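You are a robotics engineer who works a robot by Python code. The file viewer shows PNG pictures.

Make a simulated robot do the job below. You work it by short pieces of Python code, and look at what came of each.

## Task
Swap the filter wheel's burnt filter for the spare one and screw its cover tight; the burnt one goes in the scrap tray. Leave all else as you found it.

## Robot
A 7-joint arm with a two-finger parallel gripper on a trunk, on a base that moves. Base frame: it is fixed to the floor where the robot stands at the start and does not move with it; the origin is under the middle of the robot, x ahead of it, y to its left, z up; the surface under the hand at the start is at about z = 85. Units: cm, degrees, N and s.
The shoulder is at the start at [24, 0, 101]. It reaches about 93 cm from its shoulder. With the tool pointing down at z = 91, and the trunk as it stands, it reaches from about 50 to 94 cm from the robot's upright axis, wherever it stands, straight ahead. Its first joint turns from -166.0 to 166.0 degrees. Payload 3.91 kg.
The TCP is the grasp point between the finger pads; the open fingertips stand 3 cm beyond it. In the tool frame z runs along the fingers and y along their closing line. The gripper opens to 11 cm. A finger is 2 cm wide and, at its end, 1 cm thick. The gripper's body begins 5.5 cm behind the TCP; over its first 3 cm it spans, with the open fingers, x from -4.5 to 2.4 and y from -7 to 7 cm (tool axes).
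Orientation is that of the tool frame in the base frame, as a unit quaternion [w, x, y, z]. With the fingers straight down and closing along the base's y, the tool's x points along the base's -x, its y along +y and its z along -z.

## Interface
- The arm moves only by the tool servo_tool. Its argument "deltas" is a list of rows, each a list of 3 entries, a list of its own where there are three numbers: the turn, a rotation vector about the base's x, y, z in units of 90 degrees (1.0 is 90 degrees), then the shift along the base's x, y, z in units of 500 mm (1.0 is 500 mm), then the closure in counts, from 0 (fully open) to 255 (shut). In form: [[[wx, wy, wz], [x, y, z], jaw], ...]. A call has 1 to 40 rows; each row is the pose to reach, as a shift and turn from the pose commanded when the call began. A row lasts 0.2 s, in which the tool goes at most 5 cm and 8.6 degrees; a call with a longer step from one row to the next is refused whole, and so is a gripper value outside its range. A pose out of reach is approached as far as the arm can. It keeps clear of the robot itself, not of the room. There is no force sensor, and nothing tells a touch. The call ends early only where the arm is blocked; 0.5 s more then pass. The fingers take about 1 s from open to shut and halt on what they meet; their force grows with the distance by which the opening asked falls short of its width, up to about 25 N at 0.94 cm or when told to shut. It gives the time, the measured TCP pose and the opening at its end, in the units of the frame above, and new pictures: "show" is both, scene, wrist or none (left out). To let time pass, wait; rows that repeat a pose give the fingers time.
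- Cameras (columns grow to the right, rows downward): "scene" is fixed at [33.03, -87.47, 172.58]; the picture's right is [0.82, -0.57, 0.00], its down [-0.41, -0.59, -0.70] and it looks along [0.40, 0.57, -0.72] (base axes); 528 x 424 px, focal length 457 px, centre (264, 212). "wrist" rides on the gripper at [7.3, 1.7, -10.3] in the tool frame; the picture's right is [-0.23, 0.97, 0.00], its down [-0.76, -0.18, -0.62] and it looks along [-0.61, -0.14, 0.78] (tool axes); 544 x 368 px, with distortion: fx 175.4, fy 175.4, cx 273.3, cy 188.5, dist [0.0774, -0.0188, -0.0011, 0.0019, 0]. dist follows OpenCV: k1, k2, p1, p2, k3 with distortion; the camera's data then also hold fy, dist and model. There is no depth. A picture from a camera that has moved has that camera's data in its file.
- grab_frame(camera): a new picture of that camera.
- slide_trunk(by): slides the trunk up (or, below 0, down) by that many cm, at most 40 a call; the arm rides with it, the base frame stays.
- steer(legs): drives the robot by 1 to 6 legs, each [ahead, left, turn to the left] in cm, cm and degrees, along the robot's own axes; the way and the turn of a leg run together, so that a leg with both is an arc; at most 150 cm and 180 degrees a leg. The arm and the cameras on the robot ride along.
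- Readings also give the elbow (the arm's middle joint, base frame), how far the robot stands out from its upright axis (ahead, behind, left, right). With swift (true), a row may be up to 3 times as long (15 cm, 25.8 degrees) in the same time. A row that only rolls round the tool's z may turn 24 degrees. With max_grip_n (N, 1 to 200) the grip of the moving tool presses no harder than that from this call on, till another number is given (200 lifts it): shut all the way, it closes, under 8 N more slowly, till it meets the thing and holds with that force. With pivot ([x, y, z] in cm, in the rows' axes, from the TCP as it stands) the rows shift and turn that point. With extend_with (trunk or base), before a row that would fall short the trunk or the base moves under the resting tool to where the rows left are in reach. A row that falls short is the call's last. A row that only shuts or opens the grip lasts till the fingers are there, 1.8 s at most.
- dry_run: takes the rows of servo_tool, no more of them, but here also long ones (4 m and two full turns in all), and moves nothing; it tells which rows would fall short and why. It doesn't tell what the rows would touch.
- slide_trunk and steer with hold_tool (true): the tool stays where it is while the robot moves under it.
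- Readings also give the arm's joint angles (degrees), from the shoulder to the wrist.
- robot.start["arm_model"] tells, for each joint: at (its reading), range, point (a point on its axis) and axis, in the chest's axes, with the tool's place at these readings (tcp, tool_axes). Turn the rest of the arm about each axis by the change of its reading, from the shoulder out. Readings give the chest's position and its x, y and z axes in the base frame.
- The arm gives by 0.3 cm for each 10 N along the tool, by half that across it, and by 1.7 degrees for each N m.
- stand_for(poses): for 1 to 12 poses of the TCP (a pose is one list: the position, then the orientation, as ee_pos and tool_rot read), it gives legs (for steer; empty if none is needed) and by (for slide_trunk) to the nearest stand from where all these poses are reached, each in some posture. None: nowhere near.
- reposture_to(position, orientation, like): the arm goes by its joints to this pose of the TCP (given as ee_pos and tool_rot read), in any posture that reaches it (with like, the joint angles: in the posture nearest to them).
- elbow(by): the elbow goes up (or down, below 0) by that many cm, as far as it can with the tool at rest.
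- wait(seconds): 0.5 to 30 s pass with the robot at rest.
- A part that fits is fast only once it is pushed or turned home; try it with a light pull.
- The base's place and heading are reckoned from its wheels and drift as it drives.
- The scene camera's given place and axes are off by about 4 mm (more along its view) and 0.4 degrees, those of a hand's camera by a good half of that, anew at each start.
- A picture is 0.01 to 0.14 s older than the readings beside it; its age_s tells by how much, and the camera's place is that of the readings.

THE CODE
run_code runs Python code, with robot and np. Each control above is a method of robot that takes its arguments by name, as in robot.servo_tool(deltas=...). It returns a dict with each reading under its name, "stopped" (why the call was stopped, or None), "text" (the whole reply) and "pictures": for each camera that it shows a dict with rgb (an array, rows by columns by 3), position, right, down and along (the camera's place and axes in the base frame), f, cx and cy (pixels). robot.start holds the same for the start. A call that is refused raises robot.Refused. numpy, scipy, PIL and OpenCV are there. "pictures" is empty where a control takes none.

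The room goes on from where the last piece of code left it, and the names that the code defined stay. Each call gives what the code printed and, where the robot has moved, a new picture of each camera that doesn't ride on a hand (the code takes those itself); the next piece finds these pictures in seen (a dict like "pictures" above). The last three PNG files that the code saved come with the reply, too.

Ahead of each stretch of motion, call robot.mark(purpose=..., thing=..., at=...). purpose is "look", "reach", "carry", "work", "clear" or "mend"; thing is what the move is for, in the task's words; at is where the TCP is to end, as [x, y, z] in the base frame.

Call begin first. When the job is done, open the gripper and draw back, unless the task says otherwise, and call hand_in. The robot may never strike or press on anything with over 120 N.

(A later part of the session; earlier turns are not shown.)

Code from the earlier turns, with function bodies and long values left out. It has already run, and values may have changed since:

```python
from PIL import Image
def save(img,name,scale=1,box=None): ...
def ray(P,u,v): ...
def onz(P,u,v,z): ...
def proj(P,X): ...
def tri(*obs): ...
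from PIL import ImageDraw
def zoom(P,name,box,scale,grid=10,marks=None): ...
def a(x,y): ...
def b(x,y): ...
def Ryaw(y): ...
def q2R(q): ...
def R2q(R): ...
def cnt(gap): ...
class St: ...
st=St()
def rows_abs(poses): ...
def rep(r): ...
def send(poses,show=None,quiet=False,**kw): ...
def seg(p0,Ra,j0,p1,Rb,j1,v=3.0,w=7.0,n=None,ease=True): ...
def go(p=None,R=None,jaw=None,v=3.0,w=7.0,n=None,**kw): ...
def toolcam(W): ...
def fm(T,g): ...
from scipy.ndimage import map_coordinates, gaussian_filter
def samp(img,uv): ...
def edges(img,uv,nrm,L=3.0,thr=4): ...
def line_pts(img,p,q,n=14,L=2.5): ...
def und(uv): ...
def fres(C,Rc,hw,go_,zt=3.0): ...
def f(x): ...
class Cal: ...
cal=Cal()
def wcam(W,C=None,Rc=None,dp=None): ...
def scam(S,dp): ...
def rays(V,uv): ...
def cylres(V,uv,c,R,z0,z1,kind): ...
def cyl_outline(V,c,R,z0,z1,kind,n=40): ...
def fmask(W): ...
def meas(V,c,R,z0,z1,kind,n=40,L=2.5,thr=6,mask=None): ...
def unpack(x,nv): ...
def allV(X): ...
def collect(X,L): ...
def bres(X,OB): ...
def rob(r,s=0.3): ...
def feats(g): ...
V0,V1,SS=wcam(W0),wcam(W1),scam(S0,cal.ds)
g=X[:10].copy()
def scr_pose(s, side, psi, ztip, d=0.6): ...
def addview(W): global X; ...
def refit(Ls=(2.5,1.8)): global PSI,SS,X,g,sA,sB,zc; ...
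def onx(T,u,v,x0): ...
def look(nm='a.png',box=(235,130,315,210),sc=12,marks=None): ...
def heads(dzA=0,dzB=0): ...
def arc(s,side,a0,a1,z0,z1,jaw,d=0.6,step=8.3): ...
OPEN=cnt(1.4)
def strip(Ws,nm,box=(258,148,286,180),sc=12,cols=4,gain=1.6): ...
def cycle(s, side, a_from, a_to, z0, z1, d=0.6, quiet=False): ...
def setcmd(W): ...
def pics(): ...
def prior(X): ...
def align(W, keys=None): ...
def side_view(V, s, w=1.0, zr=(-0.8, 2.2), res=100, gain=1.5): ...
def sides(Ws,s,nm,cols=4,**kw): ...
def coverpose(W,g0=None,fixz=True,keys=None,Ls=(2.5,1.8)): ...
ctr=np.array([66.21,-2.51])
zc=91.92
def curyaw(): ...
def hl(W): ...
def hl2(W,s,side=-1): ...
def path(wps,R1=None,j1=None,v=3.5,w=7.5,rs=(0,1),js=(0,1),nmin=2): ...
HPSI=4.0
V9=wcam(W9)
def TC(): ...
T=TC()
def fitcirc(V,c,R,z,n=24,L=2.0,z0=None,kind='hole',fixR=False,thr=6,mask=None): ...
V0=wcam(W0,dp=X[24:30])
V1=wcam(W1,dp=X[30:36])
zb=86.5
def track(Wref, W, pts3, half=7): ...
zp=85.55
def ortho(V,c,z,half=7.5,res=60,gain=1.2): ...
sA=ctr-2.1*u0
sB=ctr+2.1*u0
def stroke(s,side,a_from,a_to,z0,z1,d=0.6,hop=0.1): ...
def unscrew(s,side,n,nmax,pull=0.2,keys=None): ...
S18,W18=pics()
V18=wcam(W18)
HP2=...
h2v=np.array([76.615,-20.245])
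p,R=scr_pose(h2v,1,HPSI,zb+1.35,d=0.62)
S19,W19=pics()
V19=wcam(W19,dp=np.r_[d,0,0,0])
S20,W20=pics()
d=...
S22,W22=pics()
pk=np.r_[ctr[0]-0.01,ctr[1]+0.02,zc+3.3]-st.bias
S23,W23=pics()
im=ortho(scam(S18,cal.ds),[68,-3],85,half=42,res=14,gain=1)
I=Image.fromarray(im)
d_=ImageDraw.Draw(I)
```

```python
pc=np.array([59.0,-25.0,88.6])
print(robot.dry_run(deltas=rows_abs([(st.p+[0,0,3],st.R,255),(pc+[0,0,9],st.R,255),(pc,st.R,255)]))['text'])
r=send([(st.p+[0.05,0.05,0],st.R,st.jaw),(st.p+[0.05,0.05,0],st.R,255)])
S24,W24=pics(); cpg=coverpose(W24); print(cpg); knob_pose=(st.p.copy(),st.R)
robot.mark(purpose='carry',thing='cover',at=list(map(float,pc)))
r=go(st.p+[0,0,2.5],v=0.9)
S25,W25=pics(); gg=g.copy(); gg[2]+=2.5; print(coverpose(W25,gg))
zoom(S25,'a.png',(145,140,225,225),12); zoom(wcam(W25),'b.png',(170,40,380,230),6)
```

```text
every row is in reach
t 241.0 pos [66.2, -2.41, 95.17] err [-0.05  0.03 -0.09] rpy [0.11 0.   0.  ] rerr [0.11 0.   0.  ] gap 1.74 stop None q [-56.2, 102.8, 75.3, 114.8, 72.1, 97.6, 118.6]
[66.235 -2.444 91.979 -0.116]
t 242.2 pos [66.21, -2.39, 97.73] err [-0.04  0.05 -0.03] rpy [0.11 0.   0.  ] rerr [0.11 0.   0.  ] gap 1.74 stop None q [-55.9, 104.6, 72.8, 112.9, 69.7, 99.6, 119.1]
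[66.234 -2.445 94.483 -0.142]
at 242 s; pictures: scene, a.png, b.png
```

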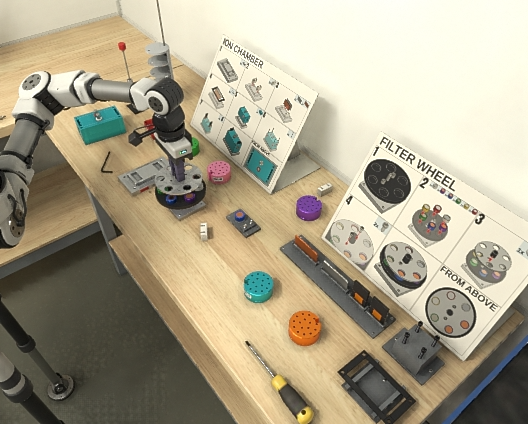

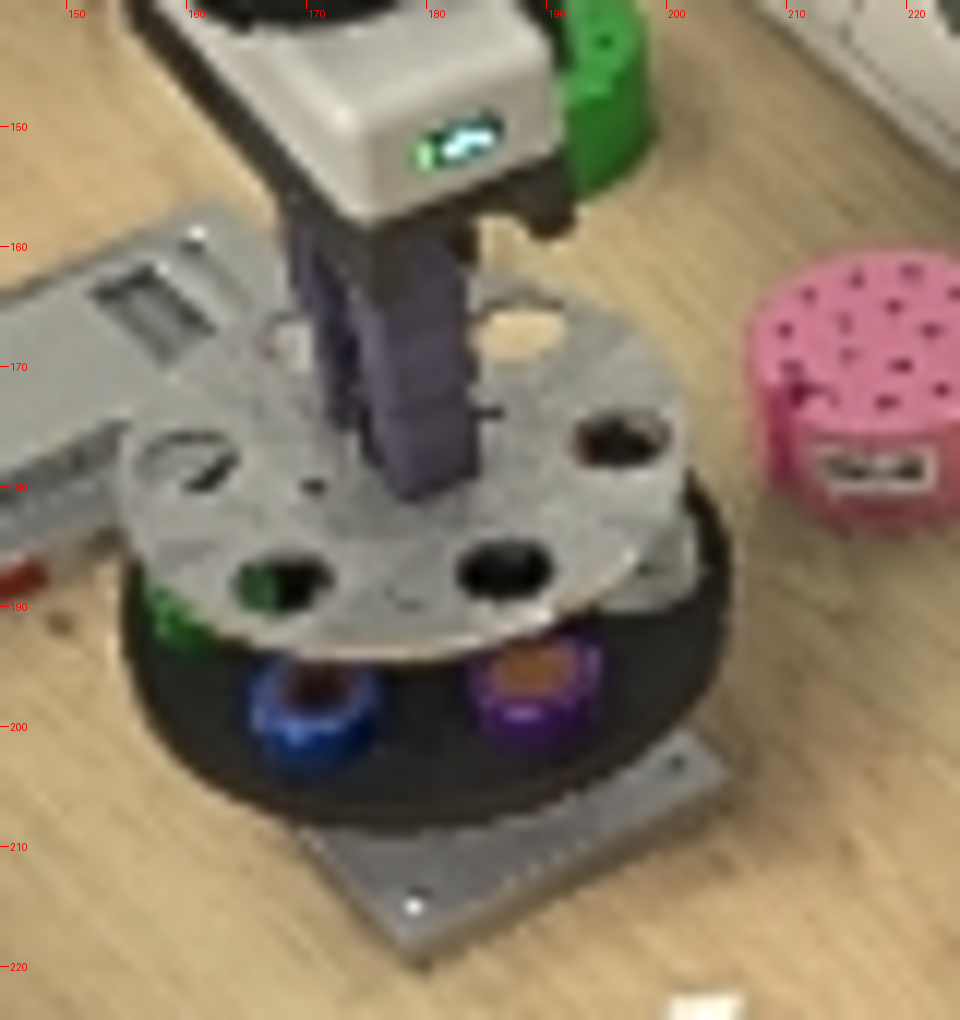

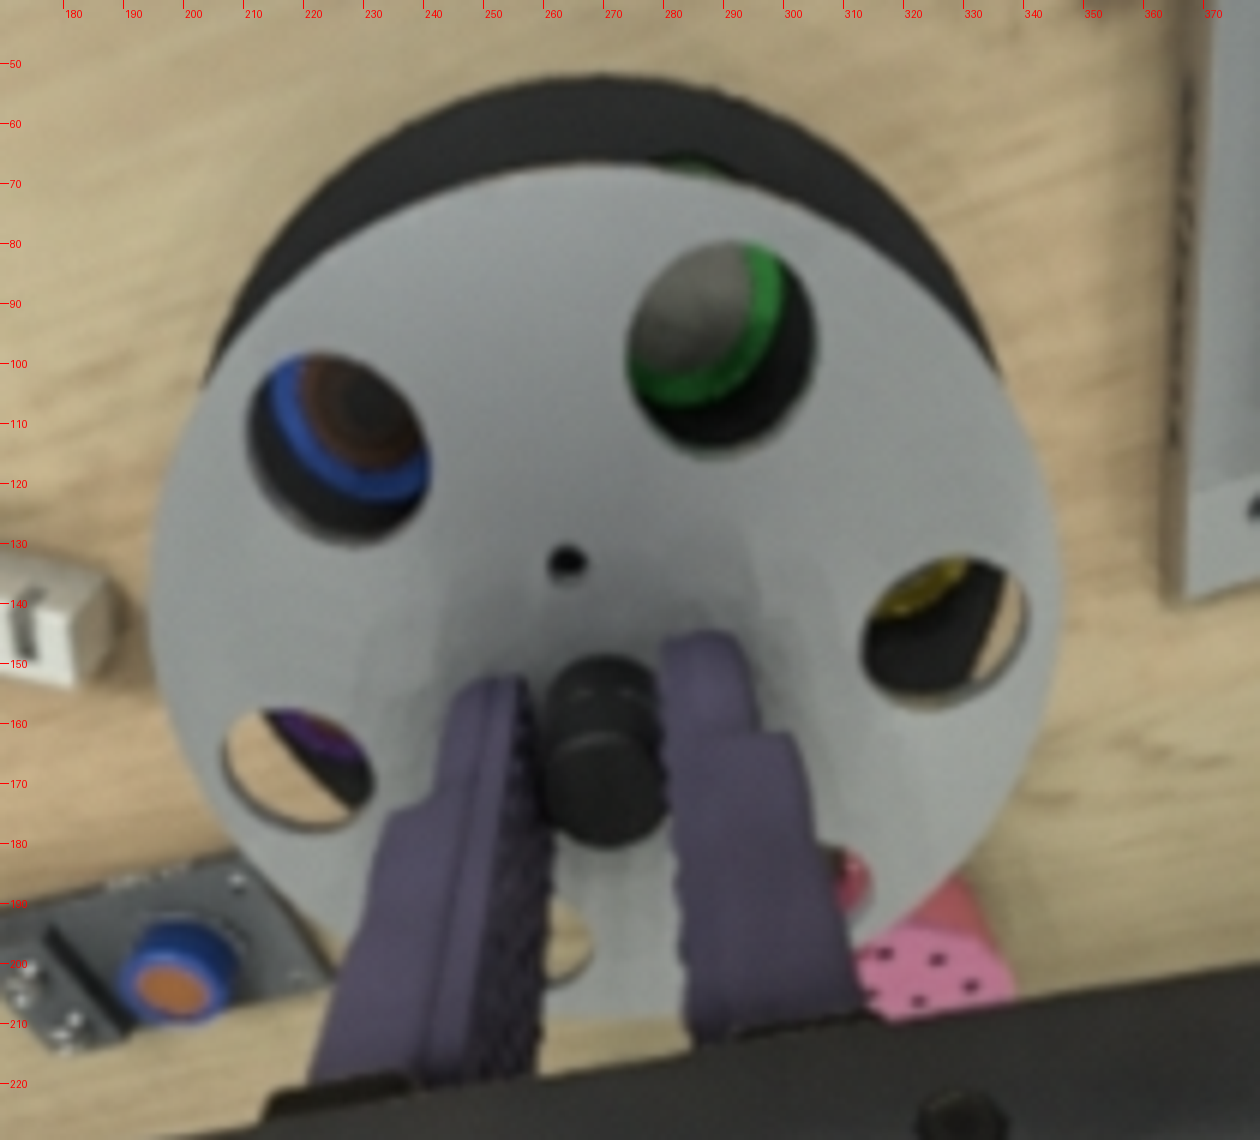

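```python
def tablez(Va,Vb,c,half,zs=np.arange(84.4,85.7,0.05)):
    out=[]
    for z in zs:
        A,B=[ortho(V,c,z,half=half,res=10,gain=1).astype(float).mean(2) for V in(Va,Vb)]
        A=gaussian_filter(A,1)-gaussian_filter(A,8);B=gaussian_filter(B,1)-gaussian_filter(B,8)
        out.append((A*B).sum()/np.sqrt((A*A).sum()*(B*B).sum()))
    return round(zs[np.argmax(out)],2),round(max(out),2)
print(tablez(V0,V1,[55,-10],4),tablez(V0,wcam(W25),[56,-14],4),tablez(V0,V9,[69,-24],3),tablez(V1,V18,[73,-8.5],2),tablez(V0,wcam(W25),[58,6],2))
pc=np.array([59.0,-25.0,89.3])
r=send(path([st.p+[-0.6,-2,0.9],[61,-19,97],[59.1,-24.6,92.5],pc],v=3.2))
S26,W26=pics(); gg=g.copy(); gg[:3]=pc+[0,0,-3.28]; print(coverpose(W26,gg))
print(tablez(V0,wcam(W26),[55,-14],3),tablez(V0,wcam(W26),[56,-35],3))
zoom(S26,'a.png',(140,150,280,290),8)
```

```text
(np.float64(84.7), np.float64(0.21)) (np.float64(84.7), np.float64(0.27)) (np.float64(84.85), np.float64(0.91)) (np.float64(84.4), np.float64(-0.01)) (np.float64(85.65), np.float64(0.18))
t 244.9 pos [58.96, -25.15, 89.12] err [-0.04 -0.15 -0.18] rpy [0.11 0.   0.  ] rerr [0.11 0.   0.  ] gap 1.74 stop None q [-24.4, 106.8, 86.5, 116.4, 73.4, 85.7, 88.1]
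[ 59.004 -25.013  86.006  -0.259]
(np.float64(84.9), np.float64(0.23)) (np.float64(85.5), np.float64(0.9))
at 245 s; pictures: scene, a.png
```

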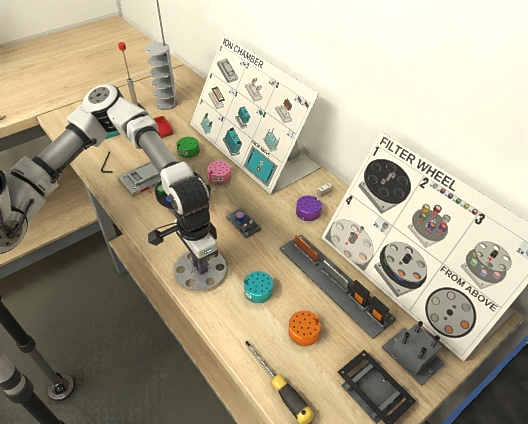

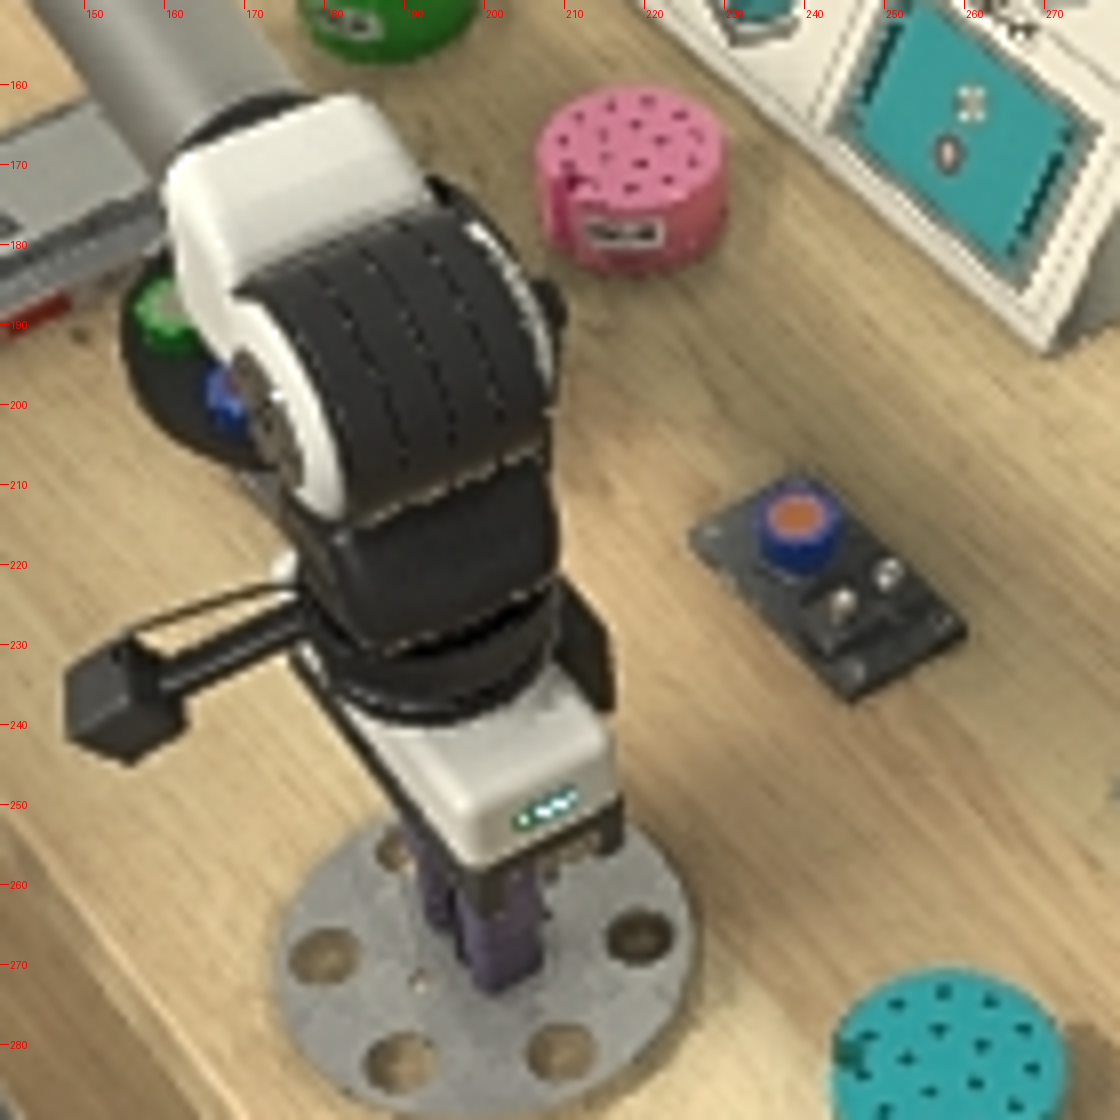

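```python
r=go(st.p+[0,0,-0.95],v=0.4)
S27,W27=pics()
print(track(W26,W27,[(np.array([65,-16,86.9]),1.5),(np.array([67,-36,88.2]),2.0)]))
save(W27['rgb'],'a.png',2.5)
```

```text
t 245.9 pos [58.99, -24.97, 88.57] err [-0.01  0.03  0.22] rpy [ 0.11 -0.11 -0.  ] rerr [ 0.11 -0.11  0.  ] gap 1.74 stop None q [-24.3, 106.4, 87.3, 116.6, 74.2, 85.2, 88.0]
[ 0.052 -0.055  0.903]
at 246 s; pictures: scene, a.png
```

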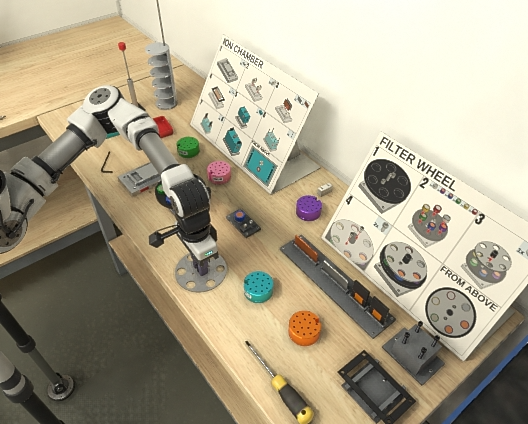

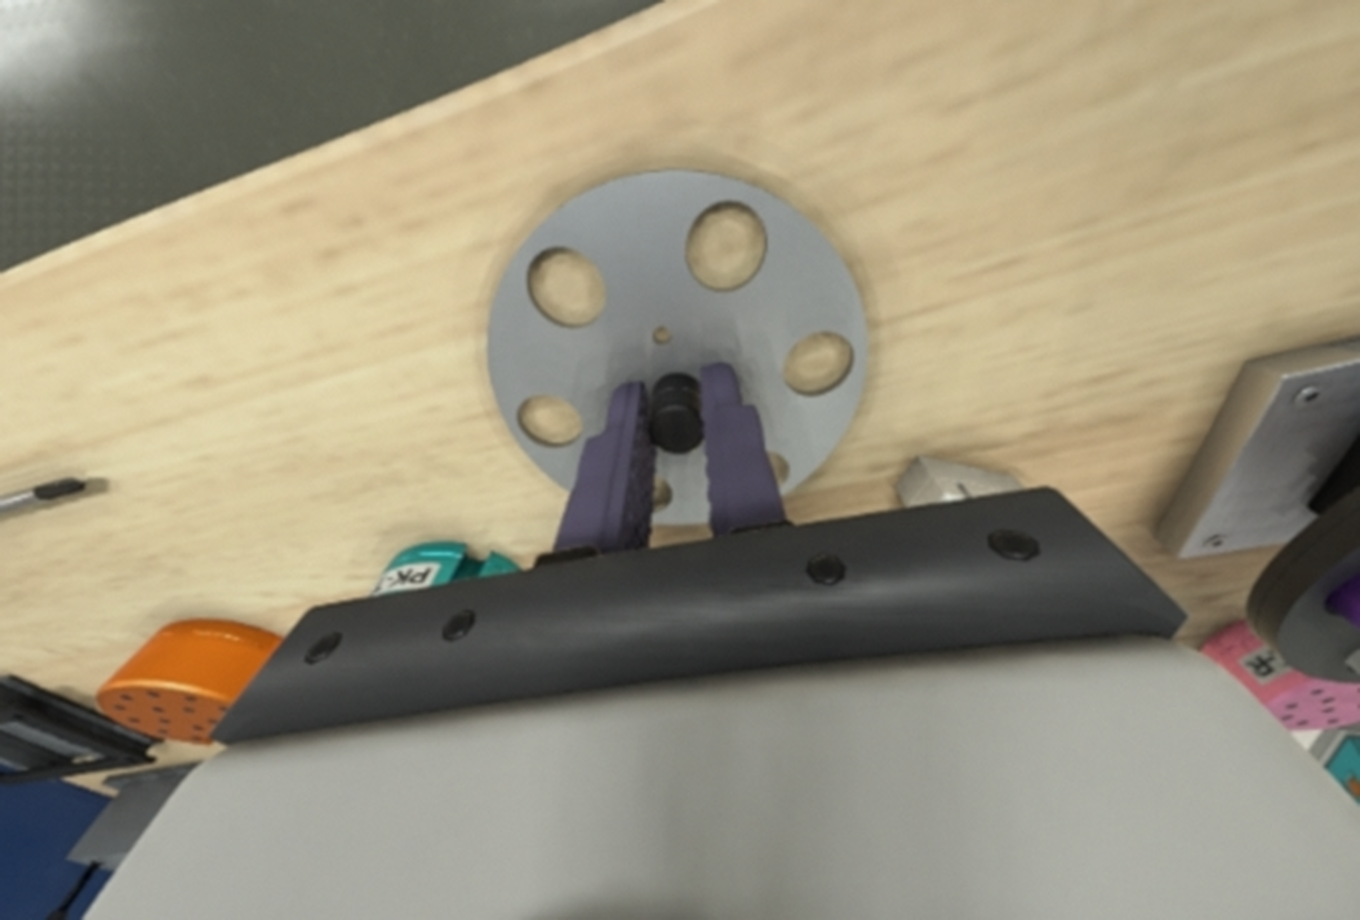

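```python
cover_park=(st.p.copy(),st.R)
fb=ctr+4.616*np.array([np.cos(np.radians(213.15)),np.sin(np.radians(213.15))]); print(fb)
robot.mark(purpose='clear',thing='cover',at=list(map(float,st.p+[0,0,3])))
r=send([(st.p+[0,0,0.15],st.R,255),(st.p+[0,0,0.15],st.R,cnt(2.8))],quiet=True)
robot.mark(purpose='reach',thing='burnt filter',at=[float(fb[0]),float(fb[1]),93.7])
r=send(path([st.p+[0,0.2,3.0],[60.3,-17,97.5],[fb[0],fb[1],97.8]],Ryaw(30),cnt(3.5),rs=(0.25,1)))
S28,W28=pics(); V28=wcam(W28)
zoom(V28,'a.png',(190,95,370,225),7)
zoom(S28,'b.png',(145,160,240,300),8)
```

```text
[62.3452917  -5.03418021]
t 249.2 pos [62.24, -5.04, 97.74] err [-0.11 -0.01 -0.06] rpy [-0.03 -0.11 29.77] rerr [ 0.03 -0.11 -0.23] gap 3.43 stop None q [-57.4, 109.7, 72.9, 119.6, 64.6, 94.1, 84.0]
at 249 s; pictures: scene, a.png, b.png
```

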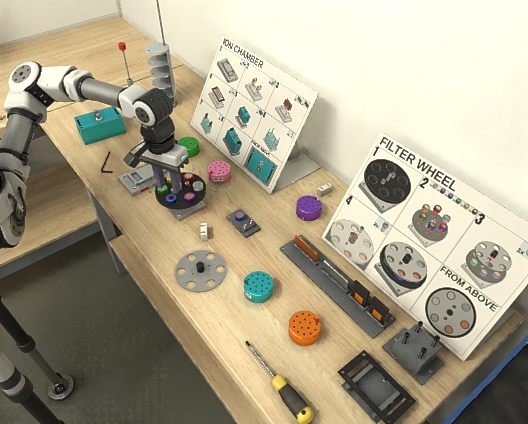

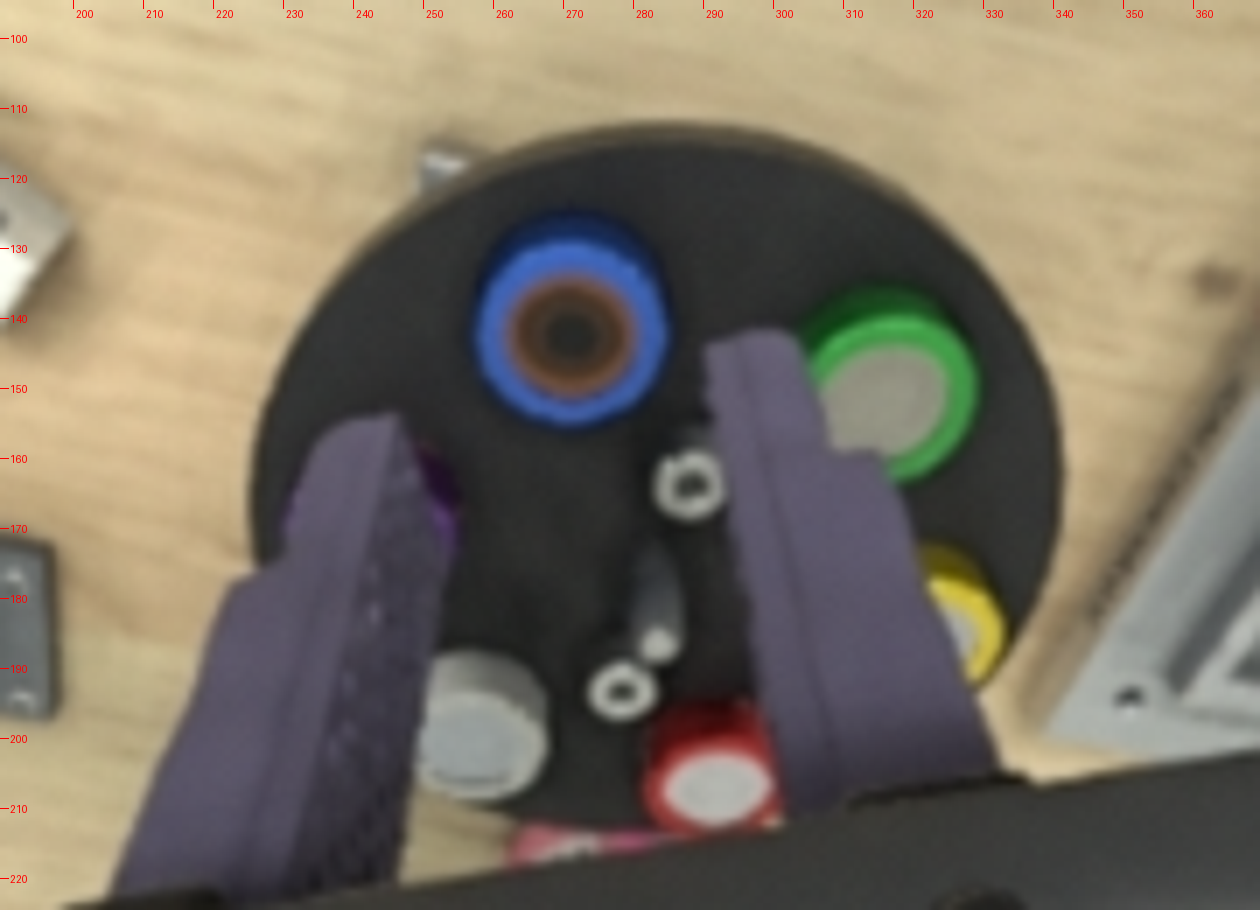

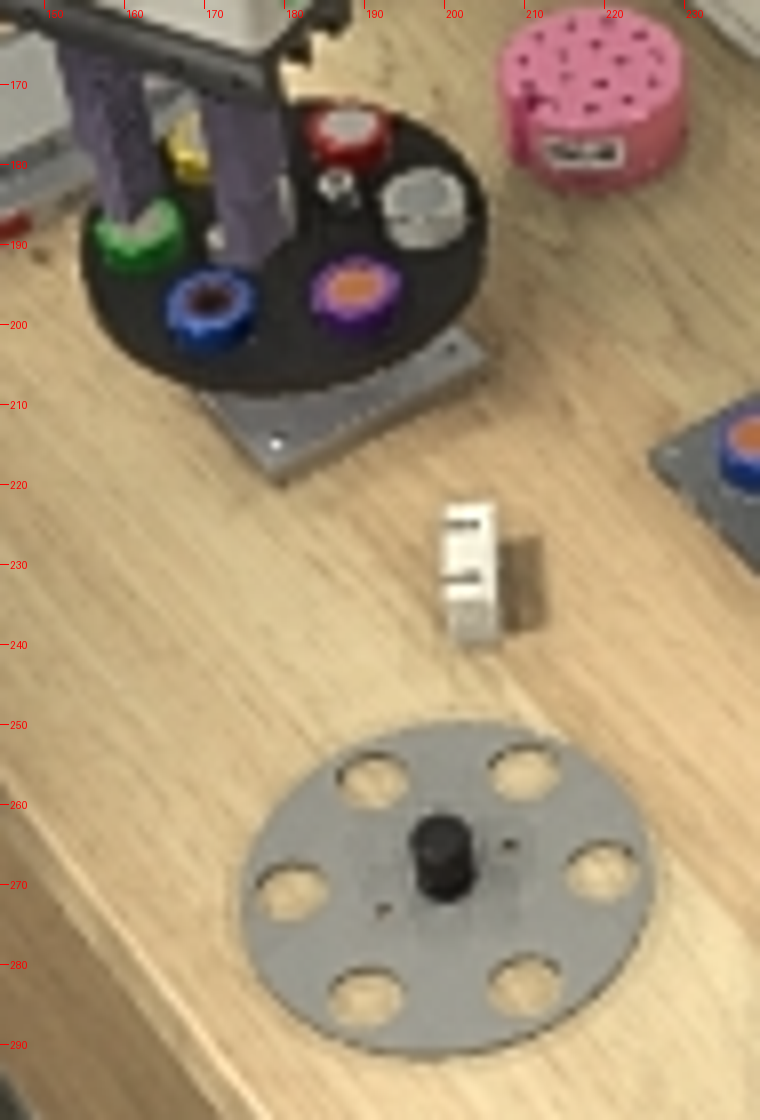

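```python
for z in(91.2,91.4,91.6):
    print(z,'ring',fitcirc(V28,fb,1.38,z,n=36,L=2),'glass',fitcirc(V28,fb,.95,z,n=36,L=1.6),'scene',fitcirc(SS|{'rgb':S28['rgb']},fb,.95,z,L=1.1))
for z in(91.4,91.65):
    print(z,'postA',fitcirc(V28,sA,.55,z,L=1.6),fitcirc(V28,sA,.25,z,L=1.2),'postB',fitcirc(V28,sB,.55,z,L=1.6),fitcirc(V28,sB,.25,z,L=1.2))
for z in(92.4,92.8,93.2): print(z,'pin',onz(V28,283.7,186.8,z).round(2))
for z in(90.0,90.2,90.4): print(z,'disc',fitcirc(V28,ctr,6.7,z,n=90,L=3),'filterbase',onz(V28,271.3,124.6,z).round(2), np.linalg.norm(onz(V28,271.3,124.6,z)[:2]-fb).round(2))
print(sA,sB)
```

```text
91.2 ring (array([62.442, -4.986,  1.336]), 36, np.float64(0.08)) glass (array([62.486, -4.964,  0.926]), 34, np.float64(0.05)) scene (array([62.366, -5.141,  1.005]), 15, np.float64(0.13))
91.4 ring (array([62.356, -5.01 ,  1.32 ]), 36, np.float64(0.08)) glass (array([62.4  , -4.989,  0.915]), 34, np.float64(0.05)) scene (array([62.391, -4.948,  0.777]), 19, np.float64(0.09))
91.6 ring (array([62.27 , -5.033,  1.304]), 36, np.float64(0.08)) glass (array([62.315, -5.011,  0.902]), 35, np.float64(0.05)) scene (array([62.334, -4.822,  1.047]), 22, np.float64(0.13))
91.4 postA (array([64.131, -2.566,  0.577]), 13, np.float64(0.06)) (array([64.133, -2.6  ,  0.225]), 17, np.float64(0.09)) postB (array([68.371, -2.331,  0.587]), 24, np.float64(0.1)) (array([68.365, -2.339,  0.215]), 24, np.float64(0.09))
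91.65 postA (array([63.997, -2.634,  0.568]), 13, np.float64(0.06)) (array([64.004, -2.673,  0.217]), 15, np.float64(0.06)) postB (array([68.172, -2.402,  0.578]), 24, np.float64(0.1)) (array([68.166, -2.41 ,  0.212]), 24, np.float64(0.08))
92.4 pin [66.49 -2.34 92.4 ]
92.8 pin [66.2  -2.46 92.8 ]
93.2 pin [65.91 -2.59 93.2 ]
90.0 disc (array([66.205, -2.447,  6.807]), 58, np.float64(0.31)) filterbase [61.15 -5.35 90.  ] 1.24
90.2 disc (array([66.083, -2.498,  6.731]), 58, np.float64(0.31)) filterbase [61.08 -5.37 90.2 ] 1.31
90.4 disc (array([66.238, -2.463,  6.739]), 41, np.float64(0.17)) filterbase [61.02 -5.39 90.4 ] 1.37
[64.1131729  -2.62539538] [68.3068271  -2.39460462]
at 249 s; pictures: none, as the robot has not moved
```

```python
fb=np.array([62.355,-5.02]); 
r=go(np.r_[fb,93.55]-st.bias,v=1.6)
S29,W29=pics(); print(fitcirc(wcam(W29),fb,.915,91.4,n=36,L=1.6))
robot.mark(purpose='carry',thing='burnt filter',at=[76.,31.,90.])
r=send([(st.p,st.R,255)]); fpose=(st.p.copy(),st.R)
S30,W30=pics(); print(fitcirc(wcam(W30),fb,.915,91.4,n=36,L=1.6))
r=go(st.p+[0,0,0.8],v=0.3)
S31,W31=pics()
strip([W29,W30,W31],'a.png',box=(225,110,320,215),sc=5,gain=1.3,cols=3)
```

```text
t 250.4 pos [62.22, -4.98, 93.74] err [-0.13  0.04  0.15] rpy [-0.06 -0.22 29.77] rerr [ 0.06 -0.22 -0.23] gap 3.43 stop None q [-57.2, 107.1, 77.5, 122.6, 69.1, 90.9, 82.9]
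(array([62.392, -4.997,  0.928]), 36, np.float64(0.04))
t 251.2 pos [62.22, -4.98, 93.74] err [-0.13  0.04  0.15] rpy [-0.06 -0.22 29.77] rerr [ 0.06 -0.22 -0.23] gap 2.46 stop None q [-57.3, 107.1, 77.5, 122.6, 69.1, 90.9, 82.9]
(array([62.394, -4.997,  0.927]), 28, np.float64(0.03))
t 252.2 pos [62.21, -5.07, 94.27] err [-0.14 -0.05 -0.12] rpy [-0.17 -0.19 29.77] rerr [-0.05 -0.25 -0.23] gap 2.46 stop None q [-57.3, 107.5, 76.6, 122.2, 68.3, 91.5, 83.0]
at 252 s; pictures: scene, a.png
```

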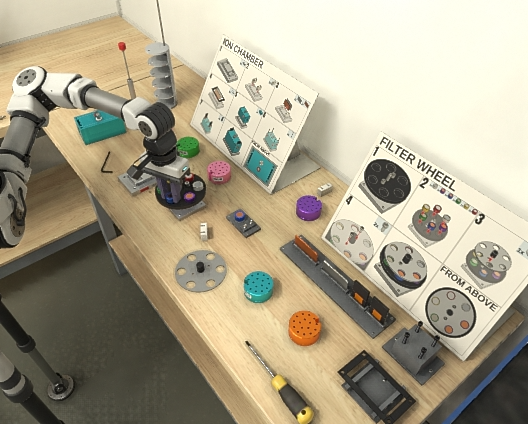

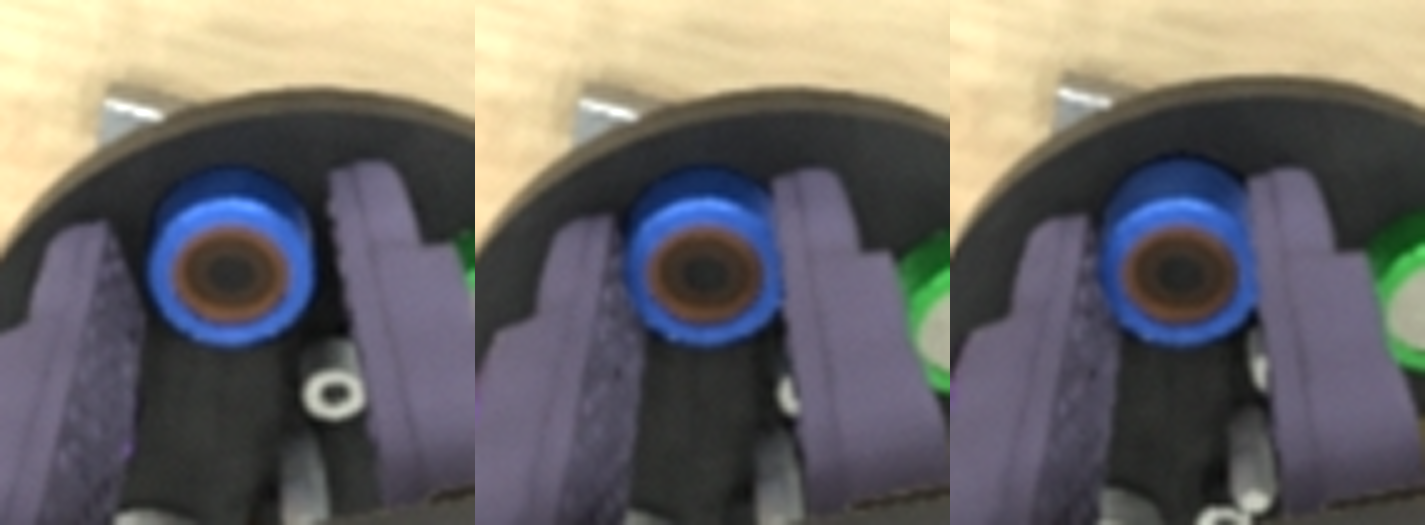

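```python
r=go(st.p+[0,0,3.2],v=1.4)
S32,W32=pics(); V32=wcam(W32)
zoom(V32,'a.png',(230,105,320,200),10,marks=cyl_outline(V32,fb,1.3,90.3,90.3,'out',20)[0])
cs=[(440+283/6,850/6),(440+575/6,817/6),(440+445/6,992/6),(440+160/6,1020/6)]
print(tri((V0,440+160/6-.5,1020/6-.5),(SS,75+975/10-.5,100+295/10-.5)),tri((V0,440+440/6-.5,992/6-.5),(SS,75+880/10-.5,100+160/10-.5)),tri((V0,440+283/6-.5,850/6-.5),(SS,75+785/10-.5,100+360/10-.5)))
for c in cs: print(onz(V0,c[0]-.5,c[1]-.5,87.3).round(1))
Image.fromarray(np.hstack([ortho(V0,[77,31],87.3,half=9,res=30,gain=1),ortho(SS|{'rgb':S26['rgb']},[77,31],87.3,half=9,res=30,gain=1)])).save('b.png')
zoom(S26,'c.png',(125,95,195,160),12)
```

```text
t 253.4 pos [62.33, -4.98, 97.56] err [-0.02  0.04 -0.03] rpy [-0.03 -0.11 29.77] rerr [ 0.03 -0.11 -0.23] gap 2.46 stop None q [-57.6, 109.9, 73.4, 119.8, 64.7, 93.6, 84.2]
(array([78.72, 27.76, 86.69]), [np.float64(0.03), np.float64(0.03)]) (array([79.53, 36.08, 86.86]), [np.float64(0.03), np.float64(0.03)]) (array([72.76, 29.4 , 85.89]), [np.float64(0.2), np.float64(0.2)])
[71.9 28.1 87.3]
[72.8 36.1 87.3]
[79.2 35.7 87.3]
[78.2 27.2 87.3]
at 253 s; pictures: scene, a.png, b.png, c.png
```

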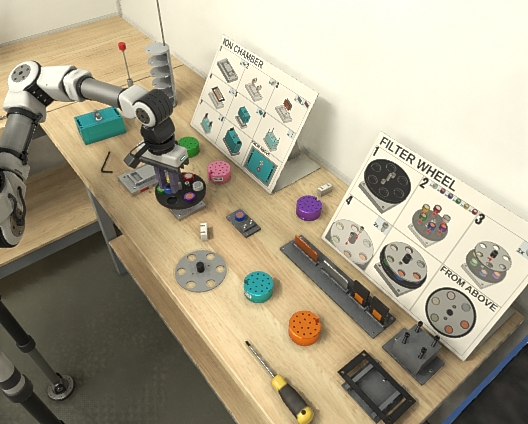

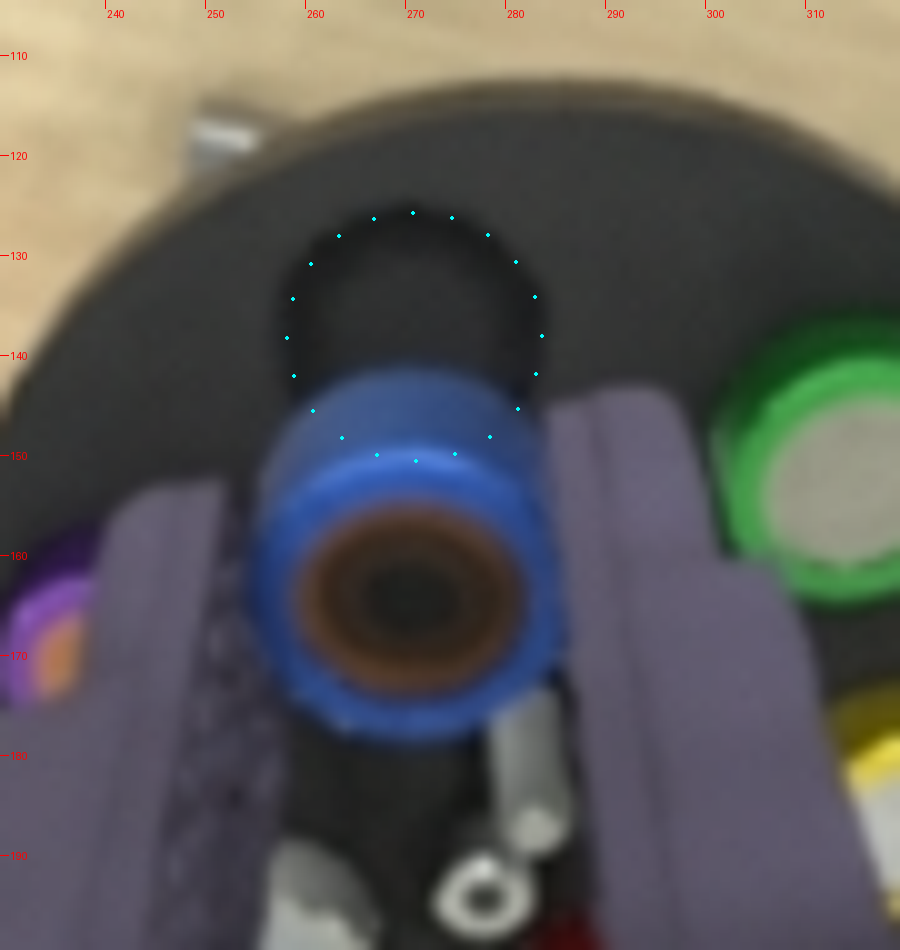

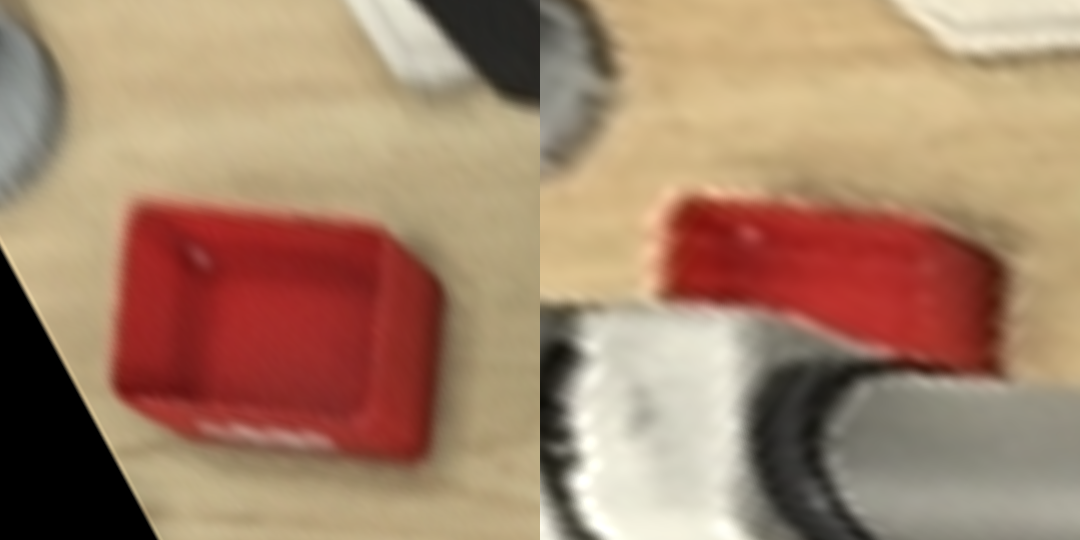

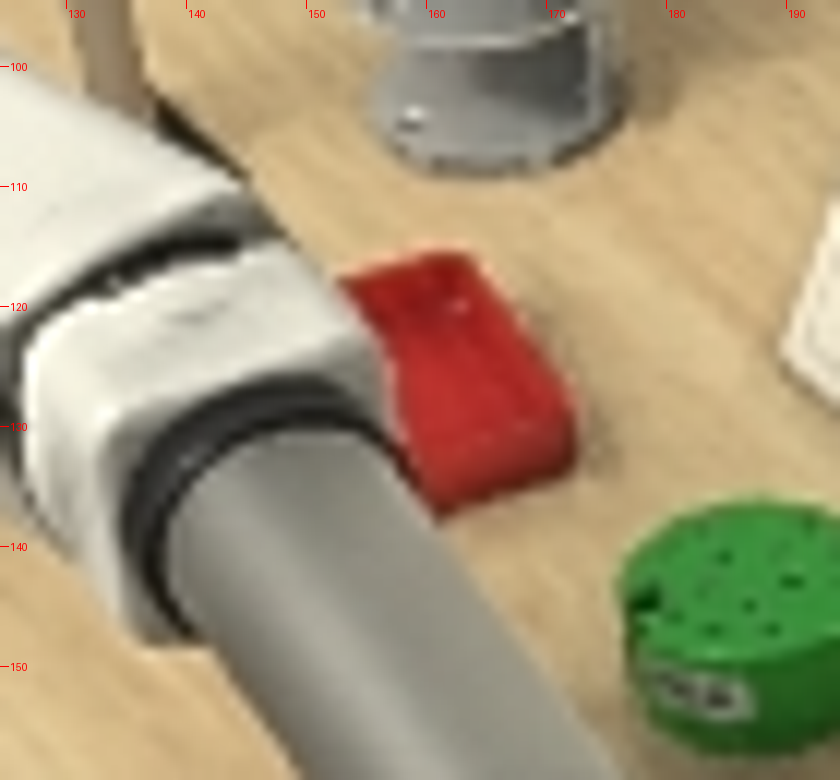

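```python
T=TC()
for z in(3.5,3.7,3.9): print(z,proj(T,[[1.25,0.1,z]]).round(1))
print('pocket',fitcirc(V32,fb,1.35,90.3,n=40,L=2,thr=3,mask=(np.arange(368)[:,None]*np.ones((1,544))>141).astype(np.uint8)))
print('cane',onz(SS,165.5,102.5,85.3).round(1),'rod base',onz(SS,135,108,85.5).round(1),'poster corner',onz(SS,189.5,124.5,85).round(1))
pt=np.array([75.9,31.9,93.0])
robot.mark(purpose='carry',thing='burnt filter',at=[75.9,31.9,89.1])
r=send(path([st.p+[1.2,4,1.0],[73,24,98],pt],Ryaw(25),v=3.8)); print(r['elbow'])
S33,W33=pics(); V33=wcam(W33)
save(W33['rgb'],'a.png',2.5)
Image.fromarray(ortho(V33,[75.9,31.9],86.9,half=7,res=50,gain=1)).save('b.png')
```

```text
3.5 [[268.2 142.8]]
3.7 [[268.3 141.8]]
3.9 [[268.3 140.8]]
pocket (array([62.4  , -5.054,  1.401]), 23, np.float64(0.14))
cane [84.8 44.9 85.3] rod base [74.6 47.4 85.5] poster corner [85.5 29.  85. ]
t 256.8 pos [75.98, 31.98, 92.88] err [ 0.08  0.08 -0.12] rpy [ 0.02  0.11 25.18] rerr [-0.02  0.11  0.18] gap 2.46 stop None q [-68.5, 100.6, 84.8, 72.4, 81.3, 98.2, 149.7]
[40.09, 31.59, 107.89]
at 257 s; pictures: scene, a.png, b.png
```

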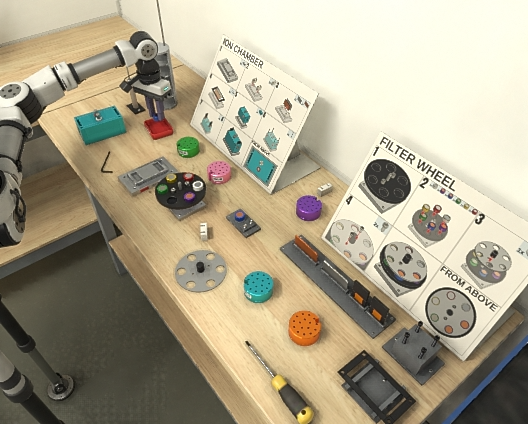

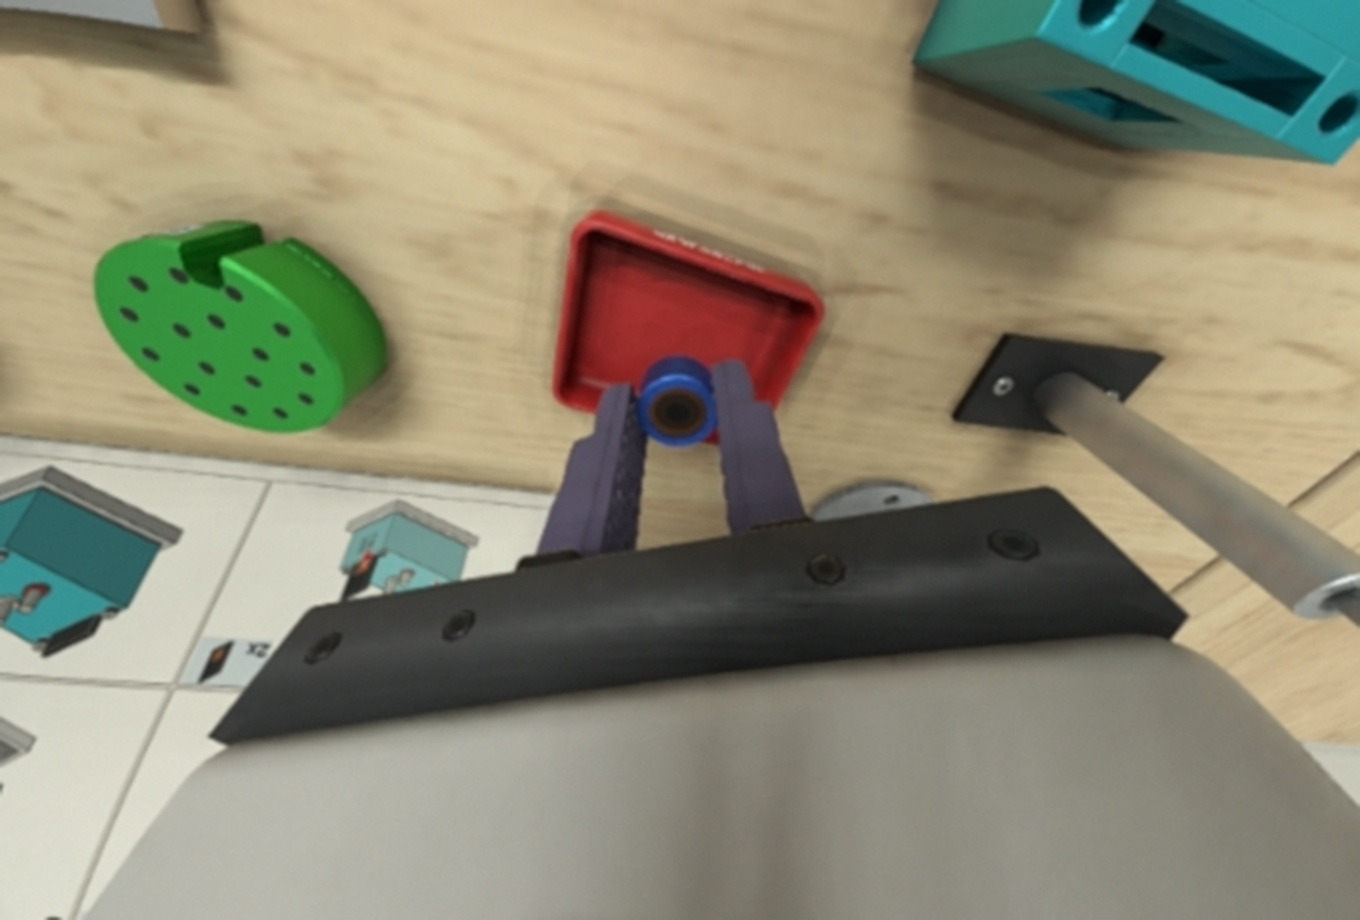

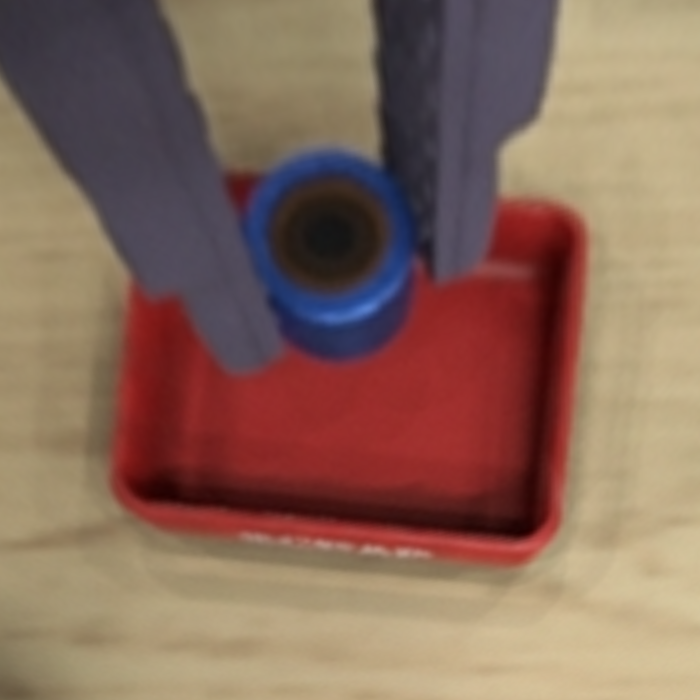

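```python
r=go([75.9,31.9,89.12],v=1.5)
robot.mark(purpose='clear',thing='burnt filter',at=[75.9,31.9,94.])
r=send([(st.p,st.R,cnt(3.4))]+seg(st.p,st.R,cnt(3.4),st.p+[0,0,3],st.R,cnt(3.4),n=2),quiet=True)
S34,W34=pics()
fs=np.array([75.5,-16.5])
robot.mark(purpose='reach',thing='spare filter',at=[75.5,-16.5,89.35])
r=send(path([[75.6,27,98],[75.3,8,99.3],[75.4,-11,98],[fs[0],fs[1],92.6]],Ryaw(55),v=4.5,rs=(0.2,1)))
S35,W35=pics(); V35=wcam(W35)
zoom(wcam(W34),'a.png',(200,80,350,210),6)
zoom(V35,'b.png',(200,80,350,210),8)
for z in(87.0,87.2,87.4): print(z,fitcirc(V35,fs,.92,z,n=36,L=2),fitcirc(V18,fs,.92,z,n=36,L=2)[0]+[.114,-.053,0],fitcirc(V9,fs,.92,z,n=36,L=2)[0])
```

```text
t 258.1 pos [75.89, 31.94, 89.05] err [-0.01  0.04 -0.07] rpy [ 0.02  0.11 25.18] rerr [-0.02  0.11  0.18] gap 2.46 stop None q [-69.2, 97.8, 86.8, 74.6, 83.3, 95.2, 148.8]
t 263.3 pos [75.72, -16.51, 92.52] err [ 0.22 -0.01 -0.08] rpy [ 0.25 -0.26 54.77] rerr [ 0.36  0.06 -0.23] gap 3.45 stop None q [-29.0, 109.3, 91.3, 90.9, 70.9, 88.8, 63.8]
87.0 (array([ 75.469, -16.43 ,   0.948]), 36, np.float64(0.06)) [ 75.617 -16.507   0.95 ] [ 75.625 -16.503   0.937]
87.2 (array([ 75.398, -16.491,   0.935]), 36, np.float64(0.06)) [ 75.549 -16.539   0.938] [ 75.524 -16.534   0.926]
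87.4 (array([ 75.327, -16.553,   0.923]), 36, np.float64(0.06)) [ 75.48  -16.57    0.926] [ 75.422 -16.565   0.916]
at 263 s; pictures: scene, a.png, b.png
```

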